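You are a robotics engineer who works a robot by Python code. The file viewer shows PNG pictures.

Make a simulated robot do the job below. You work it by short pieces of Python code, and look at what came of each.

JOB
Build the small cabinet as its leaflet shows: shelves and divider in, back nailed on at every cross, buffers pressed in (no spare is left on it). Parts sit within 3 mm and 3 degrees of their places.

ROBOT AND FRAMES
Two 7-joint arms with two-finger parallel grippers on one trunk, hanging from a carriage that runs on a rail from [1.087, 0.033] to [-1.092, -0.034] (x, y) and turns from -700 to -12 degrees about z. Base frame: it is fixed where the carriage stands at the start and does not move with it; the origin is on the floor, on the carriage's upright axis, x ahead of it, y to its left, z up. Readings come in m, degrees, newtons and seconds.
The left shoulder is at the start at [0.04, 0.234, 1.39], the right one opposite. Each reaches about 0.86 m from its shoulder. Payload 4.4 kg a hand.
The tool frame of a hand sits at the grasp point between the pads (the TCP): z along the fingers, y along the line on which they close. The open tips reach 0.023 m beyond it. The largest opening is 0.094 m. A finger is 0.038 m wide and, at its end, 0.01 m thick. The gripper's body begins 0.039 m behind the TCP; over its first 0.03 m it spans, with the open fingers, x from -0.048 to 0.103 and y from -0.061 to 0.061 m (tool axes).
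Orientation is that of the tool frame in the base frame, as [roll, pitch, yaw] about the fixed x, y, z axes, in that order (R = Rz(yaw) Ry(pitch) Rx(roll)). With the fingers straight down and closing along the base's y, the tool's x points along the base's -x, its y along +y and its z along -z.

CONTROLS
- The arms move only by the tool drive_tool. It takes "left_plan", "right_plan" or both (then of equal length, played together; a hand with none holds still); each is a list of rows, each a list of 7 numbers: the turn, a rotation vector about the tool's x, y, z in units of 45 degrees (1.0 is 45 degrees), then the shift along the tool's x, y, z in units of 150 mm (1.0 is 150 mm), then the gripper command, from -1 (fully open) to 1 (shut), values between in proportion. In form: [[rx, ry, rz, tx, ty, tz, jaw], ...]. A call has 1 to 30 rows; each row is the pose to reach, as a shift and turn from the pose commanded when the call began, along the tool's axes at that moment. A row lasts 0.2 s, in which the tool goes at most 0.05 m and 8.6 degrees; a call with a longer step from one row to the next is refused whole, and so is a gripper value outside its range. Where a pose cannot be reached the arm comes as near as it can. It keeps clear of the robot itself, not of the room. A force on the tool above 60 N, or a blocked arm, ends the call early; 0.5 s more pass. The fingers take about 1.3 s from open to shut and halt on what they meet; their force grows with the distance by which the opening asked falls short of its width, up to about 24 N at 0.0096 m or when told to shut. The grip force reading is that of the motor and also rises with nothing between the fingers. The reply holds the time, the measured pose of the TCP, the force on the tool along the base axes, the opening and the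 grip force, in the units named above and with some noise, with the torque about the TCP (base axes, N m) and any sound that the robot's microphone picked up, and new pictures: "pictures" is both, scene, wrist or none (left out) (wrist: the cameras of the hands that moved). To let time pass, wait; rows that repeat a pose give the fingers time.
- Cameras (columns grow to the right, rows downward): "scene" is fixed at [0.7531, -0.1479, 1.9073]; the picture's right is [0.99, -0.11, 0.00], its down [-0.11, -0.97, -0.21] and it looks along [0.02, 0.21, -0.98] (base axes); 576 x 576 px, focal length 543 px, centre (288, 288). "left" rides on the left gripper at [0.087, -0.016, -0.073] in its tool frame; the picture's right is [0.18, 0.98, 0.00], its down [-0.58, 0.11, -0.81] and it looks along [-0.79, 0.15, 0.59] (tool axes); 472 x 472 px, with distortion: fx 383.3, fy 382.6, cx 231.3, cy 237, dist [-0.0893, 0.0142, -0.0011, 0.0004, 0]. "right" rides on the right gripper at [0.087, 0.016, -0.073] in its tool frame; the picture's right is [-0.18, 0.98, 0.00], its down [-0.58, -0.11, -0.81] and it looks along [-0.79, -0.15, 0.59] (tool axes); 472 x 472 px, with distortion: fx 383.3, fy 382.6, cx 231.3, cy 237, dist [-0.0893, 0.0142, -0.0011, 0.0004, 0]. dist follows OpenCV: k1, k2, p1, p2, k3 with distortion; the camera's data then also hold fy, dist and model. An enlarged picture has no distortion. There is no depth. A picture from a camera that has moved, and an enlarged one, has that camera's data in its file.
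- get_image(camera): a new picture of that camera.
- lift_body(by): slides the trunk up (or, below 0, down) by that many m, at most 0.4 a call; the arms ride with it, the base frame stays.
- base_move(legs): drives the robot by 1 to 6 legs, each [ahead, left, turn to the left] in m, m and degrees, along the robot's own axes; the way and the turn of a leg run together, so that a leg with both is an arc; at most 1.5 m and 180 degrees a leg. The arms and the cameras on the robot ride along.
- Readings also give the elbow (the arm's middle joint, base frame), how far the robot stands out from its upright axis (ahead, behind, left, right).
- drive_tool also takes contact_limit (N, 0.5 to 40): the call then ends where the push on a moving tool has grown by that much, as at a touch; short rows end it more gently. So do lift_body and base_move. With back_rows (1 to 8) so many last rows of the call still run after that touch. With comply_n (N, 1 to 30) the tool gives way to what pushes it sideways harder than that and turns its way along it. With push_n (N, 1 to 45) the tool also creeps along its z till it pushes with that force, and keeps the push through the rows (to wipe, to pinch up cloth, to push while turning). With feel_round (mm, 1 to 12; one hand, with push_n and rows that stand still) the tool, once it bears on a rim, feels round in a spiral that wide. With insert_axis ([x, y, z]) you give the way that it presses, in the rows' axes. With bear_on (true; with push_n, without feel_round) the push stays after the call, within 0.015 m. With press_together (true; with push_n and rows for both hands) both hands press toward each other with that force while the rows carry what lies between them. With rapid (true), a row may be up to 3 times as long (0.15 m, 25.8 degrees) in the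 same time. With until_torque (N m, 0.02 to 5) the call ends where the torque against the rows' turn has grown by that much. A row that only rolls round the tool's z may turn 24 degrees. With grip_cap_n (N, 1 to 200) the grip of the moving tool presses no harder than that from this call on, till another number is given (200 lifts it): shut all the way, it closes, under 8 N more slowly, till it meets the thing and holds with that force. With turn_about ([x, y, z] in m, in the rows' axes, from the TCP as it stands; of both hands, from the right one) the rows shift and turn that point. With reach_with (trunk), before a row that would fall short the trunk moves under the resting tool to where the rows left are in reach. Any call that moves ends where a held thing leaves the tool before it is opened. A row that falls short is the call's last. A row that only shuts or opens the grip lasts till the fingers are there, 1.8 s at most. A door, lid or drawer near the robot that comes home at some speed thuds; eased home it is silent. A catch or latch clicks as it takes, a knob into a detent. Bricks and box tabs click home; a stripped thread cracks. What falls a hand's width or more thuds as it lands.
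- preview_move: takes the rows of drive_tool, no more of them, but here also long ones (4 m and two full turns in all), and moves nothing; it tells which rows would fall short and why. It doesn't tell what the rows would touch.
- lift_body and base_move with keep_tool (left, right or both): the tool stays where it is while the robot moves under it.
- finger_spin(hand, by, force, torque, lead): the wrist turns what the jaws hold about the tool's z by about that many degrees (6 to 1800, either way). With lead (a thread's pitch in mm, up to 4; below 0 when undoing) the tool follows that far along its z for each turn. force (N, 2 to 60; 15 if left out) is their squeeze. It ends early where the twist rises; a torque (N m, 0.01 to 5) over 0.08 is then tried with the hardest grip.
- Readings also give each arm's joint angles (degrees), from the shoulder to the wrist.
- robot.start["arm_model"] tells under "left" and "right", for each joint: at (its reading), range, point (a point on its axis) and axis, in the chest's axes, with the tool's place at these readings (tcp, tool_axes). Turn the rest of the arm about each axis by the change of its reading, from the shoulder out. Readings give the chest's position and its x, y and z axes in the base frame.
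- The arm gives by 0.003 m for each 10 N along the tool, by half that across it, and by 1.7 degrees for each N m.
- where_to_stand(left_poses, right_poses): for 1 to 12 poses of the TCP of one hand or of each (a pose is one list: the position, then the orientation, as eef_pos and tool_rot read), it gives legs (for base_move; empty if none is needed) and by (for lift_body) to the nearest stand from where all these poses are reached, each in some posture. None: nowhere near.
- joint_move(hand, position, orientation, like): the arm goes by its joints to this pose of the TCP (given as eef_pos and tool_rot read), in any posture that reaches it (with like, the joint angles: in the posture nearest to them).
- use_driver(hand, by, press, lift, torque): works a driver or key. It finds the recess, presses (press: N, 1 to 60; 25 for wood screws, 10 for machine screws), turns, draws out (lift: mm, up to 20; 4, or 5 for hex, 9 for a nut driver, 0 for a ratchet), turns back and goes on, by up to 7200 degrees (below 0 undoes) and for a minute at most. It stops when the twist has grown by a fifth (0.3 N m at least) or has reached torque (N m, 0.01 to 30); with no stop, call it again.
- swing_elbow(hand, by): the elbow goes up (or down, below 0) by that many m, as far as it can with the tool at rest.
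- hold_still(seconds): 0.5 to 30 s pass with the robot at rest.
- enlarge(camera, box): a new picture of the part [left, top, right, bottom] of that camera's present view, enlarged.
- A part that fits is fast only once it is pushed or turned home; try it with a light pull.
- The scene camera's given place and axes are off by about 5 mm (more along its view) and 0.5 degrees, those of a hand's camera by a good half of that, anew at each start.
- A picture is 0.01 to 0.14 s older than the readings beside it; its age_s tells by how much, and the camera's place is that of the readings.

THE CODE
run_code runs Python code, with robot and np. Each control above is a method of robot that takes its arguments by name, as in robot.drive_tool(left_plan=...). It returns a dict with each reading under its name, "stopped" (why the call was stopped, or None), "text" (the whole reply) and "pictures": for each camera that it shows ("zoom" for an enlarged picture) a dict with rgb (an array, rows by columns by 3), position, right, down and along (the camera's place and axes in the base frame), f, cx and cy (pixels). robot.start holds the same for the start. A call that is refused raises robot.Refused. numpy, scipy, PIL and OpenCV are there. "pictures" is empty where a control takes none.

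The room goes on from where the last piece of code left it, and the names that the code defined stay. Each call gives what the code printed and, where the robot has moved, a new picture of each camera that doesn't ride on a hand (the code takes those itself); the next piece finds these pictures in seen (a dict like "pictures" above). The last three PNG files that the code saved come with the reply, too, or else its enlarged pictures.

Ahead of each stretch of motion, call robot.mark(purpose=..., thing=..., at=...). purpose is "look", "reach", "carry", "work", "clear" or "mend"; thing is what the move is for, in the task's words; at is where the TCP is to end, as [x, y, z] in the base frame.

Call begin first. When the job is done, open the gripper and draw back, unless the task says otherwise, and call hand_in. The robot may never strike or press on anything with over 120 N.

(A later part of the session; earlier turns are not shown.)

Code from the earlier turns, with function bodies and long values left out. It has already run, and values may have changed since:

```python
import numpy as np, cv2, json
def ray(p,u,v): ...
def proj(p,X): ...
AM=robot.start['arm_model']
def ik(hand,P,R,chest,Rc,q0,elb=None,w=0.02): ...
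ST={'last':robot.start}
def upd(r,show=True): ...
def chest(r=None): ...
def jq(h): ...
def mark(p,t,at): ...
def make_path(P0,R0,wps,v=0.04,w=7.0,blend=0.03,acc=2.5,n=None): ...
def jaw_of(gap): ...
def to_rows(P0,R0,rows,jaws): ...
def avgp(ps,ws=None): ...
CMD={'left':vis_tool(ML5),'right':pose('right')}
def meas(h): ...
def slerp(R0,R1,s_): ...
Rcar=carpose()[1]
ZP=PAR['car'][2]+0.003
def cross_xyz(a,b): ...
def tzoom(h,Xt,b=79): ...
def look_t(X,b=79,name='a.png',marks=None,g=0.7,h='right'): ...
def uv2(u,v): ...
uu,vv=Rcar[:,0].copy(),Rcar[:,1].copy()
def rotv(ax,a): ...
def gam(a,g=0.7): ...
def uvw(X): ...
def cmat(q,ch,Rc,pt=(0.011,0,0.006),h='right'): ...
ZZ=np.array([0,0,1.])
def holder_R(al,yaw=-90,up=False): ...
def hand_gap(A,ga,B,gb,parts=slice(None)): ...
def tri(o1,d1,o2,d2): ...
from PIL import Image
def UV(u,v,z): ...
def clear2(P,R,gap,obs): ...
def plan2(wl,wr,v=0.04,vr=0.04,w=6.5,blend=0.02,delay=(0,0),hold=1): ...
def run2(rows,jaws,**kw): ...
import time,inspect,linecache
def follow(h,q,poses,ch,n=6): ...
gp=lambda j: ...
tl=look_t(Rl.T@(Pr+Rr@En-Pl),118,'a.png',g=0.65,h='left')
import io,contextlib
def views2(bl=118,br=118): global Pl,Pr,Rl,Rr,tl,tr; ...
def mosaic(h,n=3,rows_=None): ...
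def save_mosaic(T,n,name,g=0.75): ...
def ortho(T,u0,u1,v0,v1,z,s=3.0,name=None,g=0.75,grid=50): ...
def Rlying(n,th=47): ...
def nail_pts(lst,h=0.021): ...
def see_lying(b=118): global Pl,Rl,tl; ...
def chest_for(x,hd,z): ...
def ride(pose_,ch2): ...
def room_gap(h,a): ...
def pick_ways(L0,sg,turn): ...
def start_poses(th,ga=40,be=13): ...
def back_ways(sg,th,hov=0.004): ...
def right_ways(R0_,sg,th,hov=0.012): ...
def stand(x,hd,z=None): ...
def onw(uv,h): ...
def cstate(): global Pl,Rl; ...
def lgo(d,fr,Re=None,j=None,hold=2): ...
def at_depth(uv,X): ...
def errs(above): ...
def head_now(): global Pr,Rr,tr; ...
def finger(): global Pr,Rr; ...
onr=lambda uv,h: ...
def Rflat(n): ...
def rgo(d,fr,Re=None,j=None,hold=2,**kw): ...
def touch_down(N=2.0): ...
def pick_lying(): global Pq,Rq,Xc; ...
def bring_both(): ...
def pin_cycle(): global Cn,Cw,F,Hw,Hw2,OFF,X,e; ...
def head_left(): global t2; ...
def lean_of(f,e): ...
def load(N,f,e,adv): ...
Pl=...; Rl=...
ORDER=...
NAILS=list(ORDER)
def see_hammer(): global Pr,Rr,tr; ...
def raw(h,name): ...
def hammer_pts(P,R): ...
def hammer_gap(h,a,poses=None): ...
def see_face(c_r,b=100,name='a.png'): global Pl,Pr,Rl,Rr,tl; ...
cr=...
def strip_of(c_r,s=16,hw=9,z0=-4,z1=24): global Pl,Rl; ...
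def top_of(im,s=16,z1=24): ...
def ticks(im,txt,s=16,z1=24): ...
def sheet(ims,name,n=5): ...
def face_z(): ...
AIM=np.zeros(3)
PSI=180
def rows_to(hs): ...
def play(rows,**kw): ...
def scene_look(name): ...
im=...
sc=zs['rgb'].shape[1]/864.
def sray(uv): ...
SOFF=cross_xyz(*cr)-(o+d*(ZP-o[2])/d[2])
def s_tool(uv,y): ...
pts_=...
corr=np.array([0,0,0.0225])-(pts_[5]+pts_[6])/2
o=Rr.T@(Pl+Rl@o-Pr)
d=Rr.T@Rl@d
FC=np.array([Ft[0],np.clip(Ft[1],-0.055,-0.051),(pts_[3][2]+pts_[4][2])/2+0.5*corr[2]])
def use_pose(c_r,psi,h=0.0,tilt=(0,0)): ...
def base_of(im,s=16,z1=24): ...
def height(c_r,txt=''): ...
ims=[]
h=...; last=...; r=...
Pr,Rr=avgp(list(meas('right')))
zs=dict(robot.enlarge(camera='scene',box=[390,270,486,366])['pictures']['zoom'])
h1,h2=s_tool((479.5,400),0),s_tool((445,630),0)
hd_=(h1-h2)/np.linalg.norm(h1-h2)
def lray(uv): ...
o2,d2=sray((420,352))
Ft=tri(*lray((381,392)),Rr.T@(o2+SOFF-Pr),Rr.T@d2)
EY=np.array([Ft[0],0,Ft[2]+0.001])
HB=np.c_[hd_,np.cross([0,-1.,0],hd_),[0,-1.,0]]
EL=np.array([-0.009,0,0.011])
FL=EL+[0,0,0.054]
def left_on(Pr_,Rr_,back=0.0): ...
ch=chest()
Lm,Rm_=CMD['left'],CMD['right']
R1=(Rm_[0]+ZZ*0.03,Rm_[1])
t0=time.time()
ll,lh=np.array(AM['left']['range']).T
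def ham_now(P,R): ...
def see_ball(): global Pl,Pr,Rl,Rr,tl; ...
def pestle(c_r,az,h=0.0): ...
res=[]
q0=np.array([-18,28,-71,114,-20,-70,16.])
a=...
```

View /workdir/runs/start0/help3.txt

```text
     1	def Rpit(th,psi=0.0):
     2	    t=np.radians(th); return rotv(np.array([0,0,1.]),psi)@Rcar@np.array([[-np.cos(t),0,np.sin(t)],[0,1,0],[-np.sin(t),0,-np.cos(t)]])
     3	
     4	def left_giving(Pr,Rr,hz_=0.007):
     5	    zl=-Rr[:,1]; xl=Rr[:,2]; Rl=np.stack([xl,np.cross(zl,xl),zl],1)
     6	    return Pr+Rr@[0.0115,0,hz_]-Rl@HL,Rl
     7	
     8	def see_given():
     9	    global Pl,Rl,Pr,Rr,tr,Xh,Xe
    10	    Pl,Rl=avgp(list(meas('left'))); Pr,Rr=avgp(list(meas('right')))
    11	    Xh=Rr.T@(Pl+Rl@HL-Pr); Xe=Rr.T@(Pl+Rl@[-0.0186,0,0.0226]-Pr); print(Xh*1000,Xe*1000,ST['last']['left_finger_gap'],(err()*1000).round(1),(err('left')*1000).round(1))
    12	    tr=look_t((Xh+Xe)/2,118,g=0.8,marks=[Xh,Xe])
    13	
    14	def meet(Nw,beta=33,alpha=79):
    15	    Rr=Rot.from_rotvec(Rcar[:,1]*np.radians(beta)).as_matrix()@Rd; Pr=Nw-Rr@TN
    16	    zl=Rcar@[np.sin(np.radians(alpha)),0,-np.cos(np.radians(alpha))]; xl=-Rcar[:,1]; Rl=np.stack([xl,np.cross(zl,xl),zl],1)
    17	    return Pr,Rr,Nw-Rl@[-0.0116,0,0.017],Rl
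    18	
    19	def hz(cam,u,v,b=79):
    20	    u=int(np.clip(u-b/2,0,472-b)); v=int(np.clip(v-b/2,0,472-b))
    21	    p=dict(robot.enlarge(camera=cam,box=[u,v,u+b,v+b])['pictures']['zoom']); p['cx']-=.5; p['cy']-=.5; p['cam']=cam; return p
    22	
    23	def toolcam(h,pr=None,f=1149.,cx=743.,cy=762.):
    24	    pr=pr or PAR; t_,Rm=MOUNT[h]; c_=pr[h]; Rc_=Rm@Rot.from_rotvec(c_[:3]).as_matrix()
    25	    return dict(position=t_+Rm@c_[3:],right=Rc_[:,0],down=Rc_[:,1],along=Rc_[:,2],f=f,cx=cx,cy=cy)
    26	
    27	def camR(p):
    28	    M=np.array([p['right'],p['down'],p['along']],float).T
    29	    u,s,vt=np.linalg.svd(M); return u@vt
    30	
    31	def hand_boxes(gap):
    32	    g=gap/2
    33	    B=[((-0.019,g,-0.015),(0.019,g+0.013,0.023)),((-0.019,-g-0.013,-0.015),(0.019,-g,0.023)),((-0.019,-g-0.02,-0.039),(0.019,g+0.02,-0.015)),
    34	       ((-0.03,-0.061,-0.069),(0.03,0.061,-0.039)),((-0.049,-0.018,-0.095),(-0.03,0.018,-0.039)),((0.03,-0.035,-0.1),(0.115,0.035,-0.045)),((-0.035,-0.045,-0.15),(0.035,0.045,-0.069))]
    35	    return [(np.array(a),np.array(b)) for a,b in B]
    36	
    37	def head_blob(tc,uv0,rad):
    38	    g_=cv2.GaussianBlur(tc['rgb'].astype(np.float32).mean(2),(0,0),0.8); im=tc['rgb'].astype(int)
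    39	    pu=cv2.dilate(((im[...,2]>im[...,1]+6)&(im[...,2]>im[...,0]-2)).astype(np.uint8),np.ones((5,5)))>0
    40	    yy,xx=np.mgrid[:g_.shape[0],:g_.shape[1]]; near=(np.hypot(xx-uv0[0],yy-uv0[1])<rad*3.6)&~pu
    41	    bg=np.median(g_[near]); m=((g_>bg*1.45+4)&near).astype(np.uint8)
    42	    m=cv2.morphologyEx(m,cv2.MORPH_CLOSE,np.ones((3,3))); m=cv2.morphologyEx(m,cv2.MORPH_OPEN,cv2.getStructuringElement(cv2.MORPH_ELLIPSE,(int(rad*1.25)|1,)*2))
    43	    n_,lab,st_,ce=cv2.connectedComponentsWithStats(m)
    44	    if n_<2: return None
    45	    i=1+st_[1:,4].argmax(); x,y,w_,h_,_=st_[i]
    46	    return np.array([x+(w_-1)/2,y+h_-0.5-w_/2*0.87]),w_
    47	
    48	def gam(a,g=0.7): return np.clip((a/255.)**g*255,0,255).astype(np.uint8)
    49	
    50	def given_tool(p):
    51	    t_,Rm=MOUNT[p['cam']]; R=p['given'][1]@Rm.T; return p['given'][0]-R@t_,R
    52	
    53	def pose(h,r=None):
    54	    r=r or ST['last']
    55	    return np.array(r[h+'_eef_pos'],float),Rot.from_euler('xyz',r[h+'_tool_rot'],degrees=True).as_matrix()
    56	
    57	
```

View /workdir/runs/start0

```text
2.3G	/workdir/runs/start0
764K	/workdir/runs/start0/a.png
656K	/workdir/runs/start0/a0.png
764K	/workdir/runs/start0/a1.png
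552K	/workdir/runs/start0/b.png
636K	/workdir/runs/start0/b0.png
840K	/workdir/runs/start0/b1.png
640K	/workdir/runs/start0/c.png
648K	/workdir/runs/start0/c0.png
4.0K	/workdir/runs/start0/hammer.txt
16K	/workdir/runs/start0/help1.txt
8.0K	/workdir/runs/start0/help2.txt
4.0K	/workdir/runs/start0/help3.txt
20K	/workdir/runs/start0/hist1.txt
20K	/workdir/runs/start0/hist2.txt
16K	/workdir/runs/start0/hist3.txt
8.0K	/workdir/runs/start0/hist4.txt
412K	/workdir/runs/start0/leaf.png
1.3M	/workdir/runs/start0/m0.png
2.6M	/workdir/runs/start0/m1.png
4.0K	/workdir/runs/start0/now.json
1.3G	/workdir/runs/start0/pics
4.0K	/workdir/runs/start0/pics/000_left.json
280K	/workdir/runs/start0/pics/000_left.png
4.0K	/workdir/runs/start0/pics/000_right.json
276K	/workdir/runs/start0/pics/000_right.png
4.0K	/workdir/runs/start0/pics/000_scene.json
464K	/workdir/runs/start0/pics/000_scene.png
4.0K	/workdir/runs/start0/pics/001_scene.json
464K	/workdir/runs/start0/pics/001_scene.png
4.0K	/workdir/runs/start0/pics/002_zoom.json
424K	/workdir/runs/start0/pics/002_zoom.png
4.0K	/workdir/runs/start0/pics/003_zoom.json
392K	/workdir/runs/start0/pics/003_zoom.png
4.0K	/workdir/runs/start0/pics/004_zoom.json
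396K	/workdir/runs/start0/pics/004_zoom.png
4.0K	/workdir/runs/start0/pics/005_zoom.json
376K	/workdir/runs/start0/pics/005_zoom.png
4.0K	/workdir/runs/start0/pics/006_zoom.json
400K	/workdir/runs/start0/pics/006_zoom.png
4.0K	/workdir/runs/start0/pics/007_zoom.json
424K	/workdir/runs/start0/pics/007_zoom.png
4.0K	/workdir/runs/start0/pics/008_zoom.json
400K	/workdir/runs/start0/pics/008_zoom.png
4.0K	/workdir/runs/start0/pics/009_left.json
280K	/workdir/runs/start0/pics/009_left.png
4.0K	/workdir/runs/start0/pics/010_right.json
284K	/workdir/runs/start0/pics/010_right.png
4.0K	/workdir/runs/start0/pics/011_zoom.json
344K	/workdir/runs/start0/pics/011_zoom.png
4.0K	/workdir/runs/start0/pics/012_zoom.json
380K	/workdir/runs/start0/pics/012_zoom.png
4.0K	/workdir/runs/start0/pics/013_zoom.json
396K	/workdir/runs/start0/pics/013_zoom.png
4.0K	/workdir/runs/start0/pics/014_zoom.json
424K	/workdir/runs/start0/pics/014_zoom.png
4.0K	/workdir/runs/start0/pics/015_zoom.json
400K	/workdir/runs/start0/pics/015_zoom.png
4.0K	/workdir/runs/start0/pics/016_zoom.json
392K	/workdir/runs/start0/pics/016_zoom.png
4.0K	/workdir/runs/start0/pics/017_zoom.json
384K	/workdir/runs/start0/pics/017_zoom.png
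4.0K	/workdir/runs/start0/pics/018_zoom.json
388K	/workdir/runs/start0/pics/018_zoom.png
4.0K	/workdir/runs/start0/pics/023_scene.json
464K	/workdir/runs/start0/pics/023_scene.png
4.0K	/workdir/runs/start0/pics/024_scene.json
464K	/workdir/runs/start0/pics/024_scene.png
4.0K	/workdir/runs/start0/pics/025_zoom.json
340K	/workdir/runs/start0/pics/025_zoom.png
4.0K	/workdir/runs/start0/pics/026_zoom.json
328K	/workdir/runs/start0/pics/026_zoom.png
4.0K	/workdir/runs/start0/pics/027_zoom.json
356K	/workdir/runs/start0/pics/027_zoom.png
4.0K	/workdir/runs/start0/pics/028_zoom.json
304K	/workdir/runs/start0/pics/028_zoom.png
4.0K	/workdir/runs/start0/pics/029_zoom.json
312K	/workdir/runs/start0/pics/029_zoom.png
4.0K	/workdir/runs/start0/pics/030_zoom.json
344K	/workdir/runs/start0/pics/030_zoom.png
4.0K	/workdir/runs/start0/pics/031_zoom.json
340K	/workdir/runs/start0/pics/031_zoom.png
4.0K	/workdir/runs/start0/pics/032_zoom.json
324K	/workdir/runs/start0/pics/032_zoom.png
4.0K	/workdir/runs/start0/pics/033_zoom.json
320K	/workdir/runs/start0/pics/033_zoom.png
4.0K	/workdir/runs/start0/pics/034_zoom.json
400K	/workdir/runs/start0/pics/034_zoom.png
4.0K	/workdir/runs/start0/pics/035_zoom.json
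328K	/workdir/runs/start0/pics/035_zoom.png
4.0K	/workdir/runs/start0/pics/036_zoom.json
392K	/workdir/runs/start0/pics/036_zoom.png
4.0K	/workdir/runs/start0/pics/037_zoom.json
392K	/workdir/runs/start0/pics/037_zoom.png
4.0K	/workdir/runs/start0/pics/038_zoom.json
348K	/workdir/runs/start0/pics/038_zoom.png
4.0K	/workdir/runs/start0/pics/039_zoom.json
340K	/workdir/runs/start0/pics/039_zoom.png
4.0K	/workdir/runs/start0/pics/040_zoom.json
340K	/workdir/runs/start0/pics/040_zoom.png
4.0K	/workdir/runs/start0/pics/041_zoom.json
348K	/workdir/runs/start0/pics/041_zoom.png
4.0K	/workdir/runs/start0/pics/042_zoom.json
372K	/workdir/runs/start0/pics/042_zoom.png
4.0K	/workdir/runs/start0/pics/043_zoom.json
344K	/workdir/runs/start0/pics/043_zoom.png
4.0K	/workdir/runs/start0/pics/044_zoom.json
372K	/workdir/runs/start0/pics/044_zoom.png
4.0K	/workdir/runs/start0/pics/045_zoom.json
332K	/workdir/runs/start0/pics/045_zoom.png
4.0K	/workdir/runs/start0/pics/046_zoom.json
316K	/workdir/runs/start0/pics/046_zoom.png
4.0K	/workdir/runs/start0/pics/047_zoom.json
348K	/workdir/runs/start0/pics/047_zoom.png
4.0K	/workdir/runs/start0/pics/048_zoom.json
368K	/workdir/runs/start0/pics/048_zoom.png
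4.0K	/workdir/runs/start0/pics/049_zoom.json
356K	/workdir/runs/start0/pics/049_zoom.png
4.0K	/workdir/runs/start0/pics/050_zoom.json
364K	/workdir/runs/start0/pics/050_zoom.png
4.0K	/workdir/runs/start0/pics/051_zoom.json
344K	/workdir/runs/start0/pics/051_zoom.png
4.0K	/workdir/runs/start0/pics/052_zoom.json
320K	/workdir/runs/start0/pics/052_zoom.png
4.0K	/workdir/runs/start0/pics/053_zoom.json
352K	/workdir/runs/start0/pics/053_zoom.png
4.0K	/workdir/runs/start0/pics/054_zoom.json
316K	/workdir/runs/start0/pics/054_zoom.png
4.0K	/workdir/runs/start0/pics/055_zoom.json
308K	/workdir/runs/start0/pics/055_zoom.png
4.0K	/workdir/runs/start0/pics/056_zoom.json
308K	/workdir/runs/start0/pics/056_zoom.png
4.0K	/workdir/runs/start0/pics/057_zoom.json
328K	/workdir/runs/start0/pics/057_zoom.png
4.0K	/workdir/runs/start0/pics/058_zoom.json
372K	/workdir/runs/start0/pics/058_zoom.png
4.0K	/workdir/runs/start0/pics/059_zoom.json
344K	/workdir/runs/start0/pics/059_zoom.png
4.0K	/workdir/runs/start0/pics/060_zoom.json
308K	/workdir/runs/start0/pics/060_zoom.png
4.0K	/workdir/runs/start0/pics/061_zoom.json
308K	/workdir/runs/start0/pics/061_zoom.png
4.0K	/workdir/runs/start0/pics/062_zoom.json
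308K	/workdir/runs/start0/pics/062_zoom.png
4.0K	/workdir/runs/start0/pics/063_zoom.json
328K	/workdir/runs/start0/pics/063_zoom.png
4.0K	/workdir/runs/start0/pics/064_zoom.json
240K	/workdir/runs/start0/pics/064_zoom.png
4.0K	/workdir/runs/start0/pics/065_zoom.json
248K	/workdir/runs/start0/pics/065_zoom.png
4.0K	/workdir/runs/start0/pics/066_zoom.json
240K	/workdir/runs/start0/pics/066_zoom.png
4.0K	/workdir/runs/start0/pics/067_zoom.json
264K	/workdir/runs/start0/pics/067_zoom.png
4.0K	/workdir/runs/start0/pics/068_zoom.json
256K	/workdir/runs/start0/pics/068_zoom.png
4.0K	/workdir/runs/start0/pics/069_zoom.json
232K	/workdir/runs/start0/pics/069_zoom.png
4.0K	/workdir/runs/start0/pics/070_zoom.json
248K	/workdir/runs/start0/pics/070_zoom.png
4.0K	/workdir/runs/start0/pics/071_zoom.json
284K	/workdir/runs/start0/pics/071_zoom.png
4.0K	/workdir/runs/start0/pics/072_zoom.json
268K	/workdir/runs/start0/pics/072_zoom.png
4.0K	/workdir/runs/start0/pics/073_zoom.json
244K	/workdir/runs/start0/pics/073_zoom.png
4.0K	/workdir/runs/start0/pics/074_zoom.json
224K	/workdir/runs/start0/pics/074_zoom.png
4.0K	/workdir/runs/start0/pics/075_zoom.json
256K	/workdir/runs/start0/pics/075_zoom.png
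4.0K	/workdir/runs/start0/pics/076_zoom.json
272K	/workdir/runs/start0/pics/076_zoom.png
4.0K	/workdir/runs/start0/pics/077_zoom.json
240K	/workdir/runs/start0/pics/077_zoom.png
4.0K	/workdir/runs/start0/pics/078_zoom.json
284K	/workdir/runs/start0/pics/078_zoom.png
4.0K	/workdir/runs/start0/pics/080_scene.json
464K	/workdir/runs/start0/pics/080_scene.png
4.0K	/workdir/runs/start0/pics/082_scene.json
460K	/workdir/runs/start0/pics/082_scene.png
4.0K	/workdir/runs/start0/pics/083_zoom.json
252K	/workdir/runs/start0/pics/083_zoom.png
4.0K	/workdir/runs/start0/pics/084_zoom.json
< truncated lines 184-9196 >
4.0K	/workdir/runs/start0/pics/892_scene.json
440K	/workdir/runs/start0/pics/892_scene.png
4.0K	/workdir/runs/start0/pics/894_right.json
252K	/workdir/runs/start0/pics/894_right.png
4.0K	/workdir/runs/start0/pics/895_right.json
252K	/workdir/runs/start0/pics/895_right.png
4.0K	/workdir/runs/start0/pics/896_zoom.json
228K	/workdir/runs/start0/pics/896_zoom.png
4.0K	/workdir/runs/start0/pics/897_left.json
256K	/workdir/runs/start0/pics/897_left.png
4.0K	/workdir/runs/start0/pics/898_zoom.json
236K	/workdir/runs/start0/pics/898_zoom.png
4.0K	/workdir/runs/start0/pics/899_scene.json
440K	/workdir/runs/start0/pics/899_scene.png
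4.0K	/workdir/runs/start0/pics/901_right.json
252K	/workdir/runs/start0/pics/901_right.png
4.0K	/workdir/runs/start0/pics/903_zoom.json
236K	/workdir/runs/start0/pics/903_zoom.png
4.0K	/workdir/runs/start0/pics/904_left.json
260K	/workdir/runs/start0/pics/904_left.png
4.0K	/workdir/runs/start0/pics/905_zoom.json
228K	/workdir/runs/start0/pics/905_zoom.png
4.0K	/workdir/runs/start0/pics/906_scene.json
440K	/workdir/runs/start0/pics/906_scene.png
4.0K	/workdir/runs/start0/pics/909_right.json
248K	/workdir/runs/start0/pics/909_right.png
4.0K	/workdir/runs/start0/pics/910_right.json
244K	/workdir/runs/start0/pics/910_right.png
4.0K	/workdir/runs/start0/pics/911_zoom.json
228K	/workdir/runs/start0/pics/911_zoom.png
4.0K	/workdir/runs/start0/pics/912_zoom.json
236K	/workdir/runs/start0/pics/912_zoom.png
4.0K	/workdir/runs/start0/pics/913_left.json
256K	/workdir/runs/start0/pics/913_left.png
4.0K	/workdir/runs/start0/pics/914_zoom.json
220K	/workdir/runs/start0/pics/914_zoom.png
4.0K	/workdir/runs/start0/pics/915_scene.json
440K	/workdir/runs/start0/pics/915_scene.png
4.0K	/workdir/runs/start0/pics/917_right.json
244K	/workdir/runs/start0/pics/917_right.png
4.0K	/workdir/runs/start0/pics/918_zoom.json
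232K	/workdir/runs/start0/pics/918_zoom.png
4.0K	/workdir/runs/start0/pics/919_left.json
268K	/workdir/runs/start0/pics/919_left.png
4.0K	/workdir/runs/start0/pics/920_zoom.json
220K	/workdir/runs/start0/pics/920_zoom.png
4.0K	/workdir/runs/start0/pics/922_right.json
240K	/workdir/runs/start0/pics/922_right.png
4.0K	/workdir/runs/start0/pics/923_zoom.json
236K	/workdir/runs/start0/pics/923_zoom.png
4.0K	/workdir/runs/start0/pics/924_left.json
260K	/workdir/runs/start0/pics/924_left.png
4.0K	/workdir/runs/start0/pics/925_zoom.json
216K	/workdir/runs/start0/pics/925_zoom.png
4.0K	/workdir/runs/start0/pics/926_scene.json
440K	/workdir/runs/start0/pics/926_scene.png
4.0K	/workdir/runs/start0/pics/928_right.json
240K	/workdir/runs/start0/pics/928_right.png
4.0K	/workdir/runs/start0/pics/929_zoom.json
236K	/workdir/runs/start0/pics/929_zoom.png
4.0K	/workdir/runs/start0/pics/930_left.json
264K	/workdir/runs/start0/pics/930_left.png
4.0K	/workdir/runs/start0/pics/931_zoom.json
220K	/workdir/runs/start0/pics/931_zoom.png
4.0K	/workdir/runs/start0/pics/932_scene.json
440K	/workdir/runs/start0/pics/932_scene.png
4.0K	/workdir/runs/start0/pics/934_right.json
244K	/workdir/runs/start0/pics/934_right.png
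4.0K	/workdir/runs/start0/pics/935_zoom.json
228K	/workdir/runs/start0/pics/935_zoom.png
4.0K	/workdir/runs/start0/pics/936_left.json
260K	/workdir/runs/start0/pics/936_left.png
4.0K	/workdir/runs/start0/pics/937_zoom.json
220K	/workdir/runs/start0/pics/937_zoom.png
4.0K	/workdir/runs/start0/pics/938_scene.json
440K	/workdir/runs/start0/pics/938_scene.png
4.0K	/workdir/runs/start0/pics/940_right.json
244K	/workdir/runs/start0/pics/940_right.png
4.0K	/workdir/runs/start0/pics/941_zoom.json
232K	/workdir/runs/start0/pics/941_zoom.png
4.0K	/workdir/runs/start0/pics/942_left.json
264K	/workdir/runs/start0/pics/942_left.png
4.0K	/workdir/runs/start0/pics/943_zoom.json
228K	/workdir/runs/start0/pics/943_zoom.png
4.0K	/workdir/runs/start0/pics/944_scene.json
440K	/workdir/runs/start0/pics/944_scene.png
4.0K	/workdir/runs/start0/pics/946_right.json
244K	/workdir/runs/start0/pics/946_right.png
4.0K	/workdir/runs/start0/pics/947_zoom.json
236K	/workdir/runs/start0/pics/947_zoom.png
4.0K	/workdir/runs/start0/pics/948_left.json
260K	/workdir/runs/start0/pics/948_left.png
4.0K	/workdir/runs/start0/pics/949_zoom.json
224K	/workdir/runs/start0/pics/949_zoom.png
4.0K	/workdir/runs/start0/pics/951_zoom.json
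248K	/workdir/runs/start0/pics/951_zoom.png
4.0K	/workdir/runs/start0/pics/952_left.json
264K	/workdir/runs/start0/pics/952_left.png
4.0K	/workdir/runs/start0/pics/953_zoom.json
224K	/workdir/runs/start0/pics/953_zoom.png
4.0K	/workdir/runs/start0/pics/954_scene.json
440K	/workdir/runs/start0/pics/954_scene.png
4.0K	/workdir/runs/start0/pics/956_left.json
252K	/workdir/runs/start0/pics/956_left.png
4.0K	/workdir/runs/start0/pics/957_right.json
272K	/workdir/runs/start0/pics/957_right.png
4.0K	/workdir/runs/start0/pics/958_left.json
252K	/workdir/runs/start0/pics/958_left.png
4.0K	/workdir/runs/start0/pics/959_right.json
268K	/workdir/runs/start0/pics/959_right.png
4.0K	/workdir/runs/start0/pics/960_zoom.json
236K	/workdir/runs/start0/pics/960_zoom.png
4.0K	/workdir/runs/start0/pics/961_scene.json
440K	/workdir/runs/start0/pics/961_scene.png
4.0K	/workdir/runs/start0/pics/963_right.json
264K	/workdir/runs/start0/pics/963_right.png
4.0K	/workdir/runs/start0/pics/964_left.json
252K	/workdir/runs/start0/pics/964_left.png
4.0K	/workdir/runs/start0/pics/965_right.json
264K	/workdir/runs/start0/pics/965_right.png
4.0K	/workdir/runs/start0/pics/966_zoom.json
240K	/workdir/runs/start0/pics/966_zoom.png
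4.0K	/workdir/runs/start0/pics/967_zoom.json
236K	/workdir/runs/start0/pics/967_zoom.png
4.0K	/workdir/runs/start0/pics/968_scene.json
440K	/workdir/runs/start0/pics/968_scene.png
4.0K	/workdir/runs/start0/pics/970_right.json
260K	/workdir/runs/start0/pics/970_right.png
4.0K	/workdir/runs/start0/pics/974_left.json
268K	/workdir/runs/start0/pics/974_left.png
4.0K	/workdir/runs/start0/pics/975_right.json
252K	/workdir/runs/start0/pics/975_right.png
4.0K	/workdir/runs/start0/pics/976_right.json
252K	/workdir/runs/start0/pics/976_right.png
4.0K	/workdir/runs/start0/pics/977_zoom.json
228K	/workdir/runs/start0/pics/977_zoom.png
4.0K	/workdir/runs/start0/pics/978_zoom.json
236K	/workdir/runs/start0/pics/978_zoom.png
4.0K	/workdir/runs/start0/pics/979_left.json
264K	/workdir/runs/start0/pics/979_left.png
4.0K	/workdir/runs/start0/pics/980_zoom.json
212K	/workdir/runs/start0/pics/980_zoom.png
4.0K	/workdir/runs/start0/pics/981_scene.json
440K	/workdir/runs/start0/pics/981_scene.png
4.0K	/workdir/runs/start0/pics/983_zoom.json
236K	/workdir/runs/start0/pics/983_zoom.png
4.0K	/workdir/runs/start0/pics/984_left.json
268K	/workdir/runs/start0/pics/984_left.png
4.0K	/workdir/runs/start0/pics/985_zoom.json
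220K	/workdir/runs/start0/pics/985_zoom.png
4.0K	/workdir/runs/start0/pics/986_scene.json
440K	/workdir/runs/start0/pics/986_scene.png
4.0K	/workdir/runs/start0/pics/988_zoom.json
248K	/workdir/runs/start0/pics/988_zoom.png
4.0K	/workdir/runs/start0/pics/989_left.json
268K	/workdir/runs/start0/pics/989_left.png
4.0K	/workdir/runs/start0/pics/990_zoom.json
216K	/workdir/runs/start0/pics/990_zoom.png
4.0K	/workdir/runs/start0/pics/991_scene.json
440K	/workdir/runs/start0/pics/991_scene.png
4.0K	/workdir/runs/start0/pics/992_right.json
260K	/workdir/runs/start0/pics/992_right.png
4.0K	/workdir/runs/start0/pics/994_scene.json
440K	/workdir/runs/start0/pics/994_scene.png
4.0K	/workdir/runs/start0/pics/996_right.json
252K	/workdir/runs/start0/pics/996_right.png
4.0K	/workdir/runs/start0/pics/997_right.json
252K	/workdir/runs/start0/pics/997_right.png
4.0K	/workdir/runs/start0/pics/998_zoom.json
240K	/workdir/runs/start0/pics/998_zoom.png
4.0K	/workdir/runs/start0/pics/999_scene.json
440K	/workdir/runs/start0/pics/999_scene.png
0	/workdir/runs/start0/printed.txt
576K	/workdir/runs/start0/r0.png
556K	/workdir/runs/start0/r1.png
564K	/workdir/runs/start0/r2.png
632K	/workdir/runs/start0/r3.png
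1.1M	/workdir/runs/start0/s.png
812K	/workdir/runs/start0/s0.png
784K	/workdir/runs/start0/s1.png
788K	/workdir/runs/start0/s2.png
4.0K	/workdir/runs/start0/z.png
```

View /workdir/runs/start0/hammer.txt

```text
     1	#### 260
     2	EYE=np.array([1.2464,0.2888,0.7993]); uu,vv=Rcar[:,0].copy(),Rcar[:,1].copy()
     3	def rotv(ax,a): return Rot.from_rotvec(np.array(ax)*np.radians(a)).as_matrix()
     4	PHI=20; GL=0.075; GZ=0.010
     5	Rpk=rotv(vv,-PHI)@Rd; Ppk=EYE-vv*GL-Rpk@[0,0,GZ]
     6	FC=Rpk.T@(EYE+uu*0.056-Ppk); FD=Rpk.T@uu; print(Ppk,FC,FD)
     7	def Ruse(psi): return rotv([0,0,1],psi-180)@rotv(vv,90)@Rpk
     8	c_,Rc0=chest(); q0=jq('right')
     9	P,R=CMD['right']
    10	for dz in (0,-0.05,-0.1):
    11	    c=c_+[0,0,dz]
    12	    rows=make_path(P,R,[(np.r_[P[:2],0.96],R),(Ppk-Rpk[:,2]*0.12,Rpk),(Ppk,Rpk)])
    13	    q1=sim('right',q0,rows,c,Rc0,label=f'pick dz {dz}')
    14	    for psi in (180,160,135):
    15	        cr_=(0.1725,-0.042); Ru=Ruse(psi); Pu=cross_xyz(*cr_)+[0,0,0.1]-Ru@FC
    16	        rows=make_path(Ppk,Rpk,[(Ppk+[-0.01,0,0.1],Rpk),(Pu,Ru),(Pu-[0,0,0.1],Ru)])
    17	        q2=sim('right',q1,rows,c,Rc0,label=f'   use {psi}')
    18	
    19	#### 632
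    20	
    21	for f in [move, look_t, tzoom, lzoom, lcal, cross_xyz, uvw, arm_spheres, sim, track, err, fuse, mark, lift, base, Rhand, rotv, Ruse]:
    22	    try: print(inspect.getsource(f))
    23	    except Exception as e: print(f, e)
    24	p=robot.get_image(camera='scene')['pictures']['scene']; Image.fromarray(p['rgb']).resize((1152,1152),Image.BICUBIC).save('a.png')
    25	p=robot.get_image(camera='right')['pictures']['right']; Image.fromarray(gam(p['rgb'])).resize((944,944),Image.BICUBIC).save('b.png')
    26	p=robot.get_image(camera='left')['pictures']['left']; Image.fromarray(gam(p['rgb'])).resize((944,944),Image.BICUBIC).save('c.png')
    27	
    28	#### 790
    29	Rbd=RZ(-0.41); Dbd=Rcar@np.array([0.0104,-0.0115,0])
    30	def bd(X): X=np.array(X,float); return C00+Dbd+Rbd@(X-C00)
    31	C0=bd(C00); PANT=(bd(PANT0[0])+vv*0.00035,RZ(-0.3)@Rbd@PANT0[1]); DV=0.0008
    32	NG0={k_:v_.copy() for k_,v_ in NG.items()}; NG={k_:bd(v_)+ZZ*0.0015 for k_,v_ in NG0.items()}
    33	LH0,LT0,EYE0,Ppk0,LP0,LN0=[np.array(x).copy() for x in (LH,LT,EYE,Ppk,LP,LN)]; Rpk0=Rpk.copy()
    34	LH,LT,EYE,Ppk,LP=[bd(x) for x in (LH0,LT0,EYE0,Ppk0,LP0)]; LN=Rbd@LN0; Rpk=Rbd@Rpk0
    35	for k_ in ('carcass','nails','leaflet'): OBS[k_]=(bd(OBSA[k_][0]),Rbd@OBSA[k_][1],OBSA[k_][2])
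    36	print((Rcar.T@(W1-cross_xyz(0,0.1225))*1000).round(1),(Rcar.T@(W2-cross_xyz(0.09,0.1225))*1000).round(1),(Rcar.T@(BH-NG[(1,1)])*1000).round(1),'leaf now',np.round(leaf_gap(*CMD['left']),4))
    37	def edge_gap(P,R,gap):
    38	    X=P+np.array([[x,y,0.023] for x in np.linspace(-0.019,0.019,39) for y in np.r_[np.linspace(gap/2,gap/2+0.01,5),-np.linspace(gap/2,gap/2+0.01,5)]])@R.T
    39	    q=(X-cross_xyz(0,0))@PANT[1]; return np.where(q[:,1]>0.130,np.hypot(q[:,1]-0.130,np.maximum(q[:,2],0)),q[:,2]).min()
    40	for th,ga,ha,s in ((47,31,16.3,1.8),(48,32,16.5,1.8),(49,32,16.3,1.8),(50,33,16.3,1.8),(50,31,15.3,1.2)):
    41	    for lam in (11,6):
    42	        print(th,ga,ha,s,'lean',lam,[ (be,{k_:float(v_) for k_,v_ in report(cr,th,ga,0,ga+lam,ha*0.001,s*0.001,be,e=0.004,dv=DV).items() if k_ in ('edge','leaf','fing','body')}) for be in (52-ga,)])
    43	#### 875
    44	F=unload({h:M_@F[h] for h in F},14); STARTED.append(cr); lean_left(100)
    45	idx=[k_ for k_ in ks if re.search(r'Ruse|Rpk|EYE',''.join(linecache.cache['code%d'%k_][2]))]; print(idx)
    46	for k_ in idx[:-1]: print('#',k_); print(''.join(linecache.cache['code%d'%k_][2])[:2600])
    47	#### 877
    48	SH=[(0.1725,0.1225),(0.1725,0.042),(0.1725,-0.042),(0.09,-0.1225),(0.0,-0.1225),(-0.09,-0.1225),(-0.1725,-0.042)]
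    49	Rfl=presser_R(0,90-TH_); PX=np.array([0.012,0,0.023])
    50	for h in CMD: CMD[h]=avgp(list(meas(h)))
    51	q=jq('right'); P0,R0=CMD['right']; ch=chest()
    52	for c_r in SH:
    53	    P1=cross_xyz(*c_r)+ZZ*0.034-Rfl@PX; rows=[(P0+(P1-P0)*t,slerp(R0,Rfl,t)) for t in np.linspace(0,1,9)[1:]]
    54	    q=sim('right',q,rows,*ch,label=str(c_r)); print('    C z-col',(RF.T@cmat(q,*ch,pt=PX)@RF).round(2)[:,2],np.diag(RF.T@cmat(q,*ch,pt=PX)@RF).round(2)); P0,R0=P1,Rfl
    55	def vantage(u,v,hh,az,p):
    56	    R=holder_R(p,-90+az); cam=UV(u,v,885+hh); return cam-R@np.array([0.087,-0.016,-0.073]),R
    57	for a in ((-430,0,140,0,39),(-420,100,140,-15,39),(-400,-100,140,15,39),(-400,170,120,-25,42)):
    58	    Pv,Rv=vantage(*a); print(a,uvw(Pv)); chain('left',jq('left'),[CMD['left'],(Pv,Rv)],ch)
```

View /workdir/runs/start0/a.png

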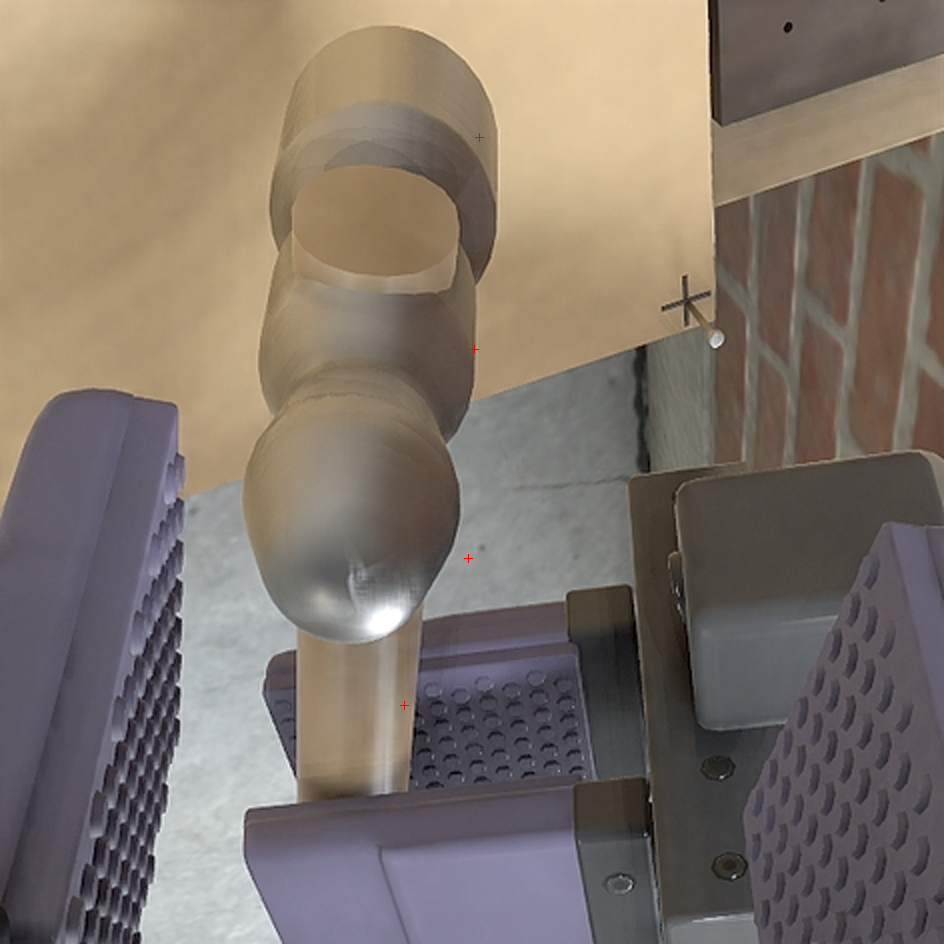

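View /workdir/runs/start0/b.png

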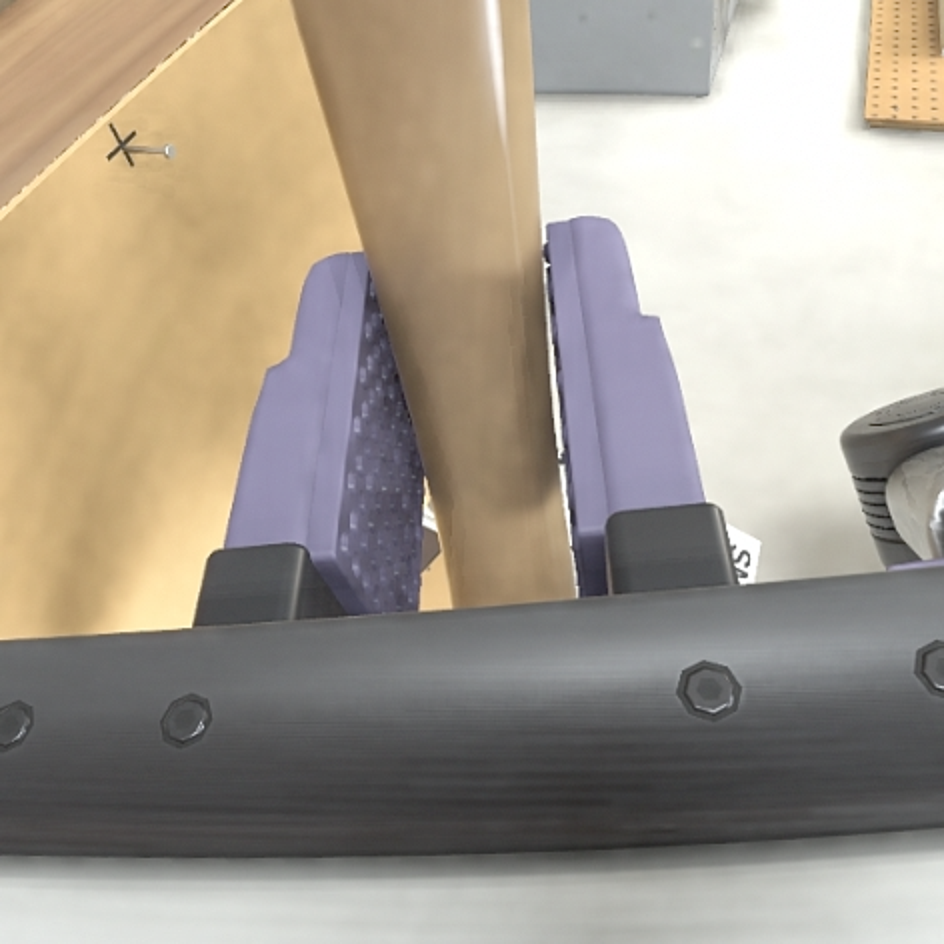

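View /workdir/runs/start0/c.png

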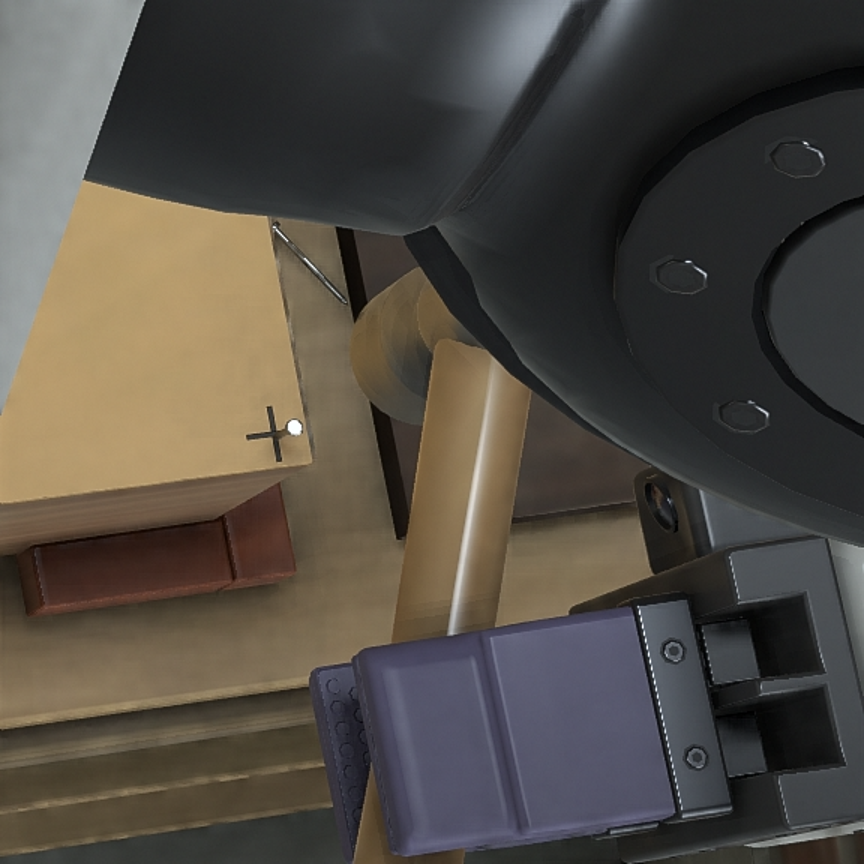

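View /workdir/runs/start0/leaf.png

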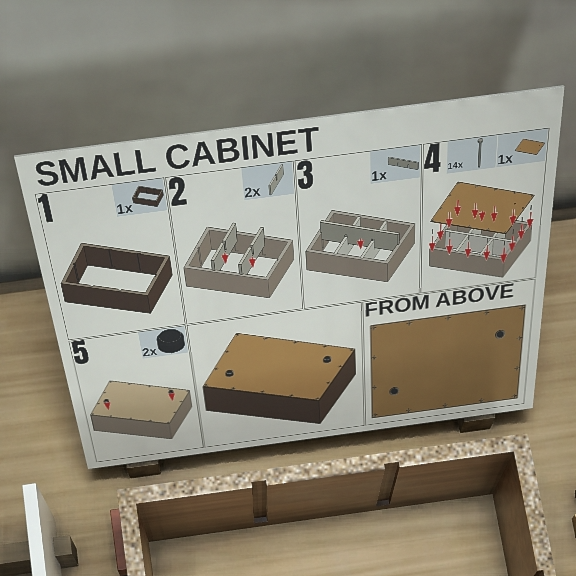

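View /workdir/runs/start0/now.json

```text
     1	{"scene": "pics/5746_scene"}
```

```python
import linecache, inspect
def dumpx(names,fn):
    s=''
    for n in names:
        try: s+=inspect.getsource(globals()[n])+'\n'
        except Exception as e: s+=f'{n}: {repr(globals().get(n))[:600]}\n'
    open(fn,'w').write(s); print(fn,len(s))
dumpx(['plan2','run2','move','follow','room_gap','chest_for','ride','stand','clear2','nail_pts','lowest','gp','hammer_gap','ham_now','left_on','see_ball','pestle','use_pose','holder_R','presser_R','upd','err','jq','slerp','rv','uvw','box_pts','dbox','comp','rel'],'help4.txt')
dumpx(['stepF','step2','set_th','rgo','lgo','touch_down','raw','mosaic','save_mosaic','ortho','strip_of','top_of','ticks','sheet','scene_look','EY','HB','EL','FL','ORDER','PUT','Rpk20','Ppk','Rpk','EYE','PANT','LIM','CMD','JAW','XC','OBS','MOUNT'],'help5.txt')
ks=sorted(int(k[4:]) for k in linecache.cache if k.startswith('code') and k[4:].isdigit()); print(len(ks),ks[-1])
open('hist5.txt','w').write(''.join('#### %d\n'%k+''.join(linecache.cache['code%d'%k][2])+'\n' for k in ks[-6:-1]))
print({k:v for k,v in ST['last'].items() if k not in('pictures','text','arm_model')})
Pl,Rl=avgp(list(meas('left'))); Pr,Rr=avgp(list(meas('right')))
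print('left',uvw(Pl),(Rcar.T@Rl).round(3)); print('right',uvw(Pr),(Rcar.T@Rr).round(3))
for h,n in (('left','a.png'),('right','b.png'),('scene','c.png')):
    p=robot.get_image(camera=h)['pictures'][h]; Image.fromarray(gam(p['rgb'],0.8)).resize((944,944) if h!='scene' else (1152,1152),Image.BICUBIC).save(n)
```

```text
help4.txt 7324
help5.txt 8784
933 932
{'stopped': None, 'time_s': 1646.5, 'left_eef_pos': [0.915, 0.0691, 1.0953], 'left_tool_rot': [161.1, -6.8, 73.3], 'left_contact_force': [0.2, -0.3, -0.2], 'left_mean force': [0.12, -0.26, -0.41], 'left_wrist_torque': [0.0, -0.02, 0.02], 'left_finger_gap': 0.0566, 'left_grasp_force': 0.1, 'left_joint angles': [28.8, -2.8, -99.6, 115.8, 15.1, -97.5, -61.4], 'left_elbow': [0.6468, 0.2976, 1.1595], 'right_eef_pos': [0.9185, -0.0215, 1.0063], 'right_tool_rot': [110.0, 0.0, -88.3], 'right_contact_force': [-0.1, -0.2, -4.5], 'right_mean force': [0.47, -0.18, -4.92], 'right_wrist_torque': [-0.2, 0.0, 0.01], 'right_finger_gap': 0.0239, 'right_grasp_force': 23.4, 'right_joint angles': [-27.3, 52.6, -36.1, 111.2, 102.5, -64.6, -27.5], 'right_elbow': [1.1494, -0.2616, 1.2632], "left joints allow a turn about the tool's z of": [160.0, -140.0], "right joints allow a turn about the tool's z of": [200.0, -140.0], 'trunk travel left (down, up)': [-0.627, 0.143], 'robot x, y, heading': [0.7081, 0.0214, 62.6], 'stands out': [0.291, 0.122, 0.295, 0.605], 'chest position': [0.7109, 0.0221, 1.4883], 'chest axes': [[0.4628, 0.8864, 0.0], [-0.8864, 0.4628, 0.0002], [0.0002, 0.0, 1.0]], 'stops so far': '1, the hardest at 90 N'}
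left [  65.2  -32.7 1095.4] [[ 0.315  0.885  0.342]
 [ 0.942 -0.336  0.002]
 [ 0.117  0.322 -0.94 ]]
right [  67.3 -122.1 1006.5] [[-0.001 -0.342 -0.94 ]
 [-1.     0.001  0.001]
 [ 0.001  0.94  -0.342]]
at 1647 s; pictures: a.png, b.png, c.png
```

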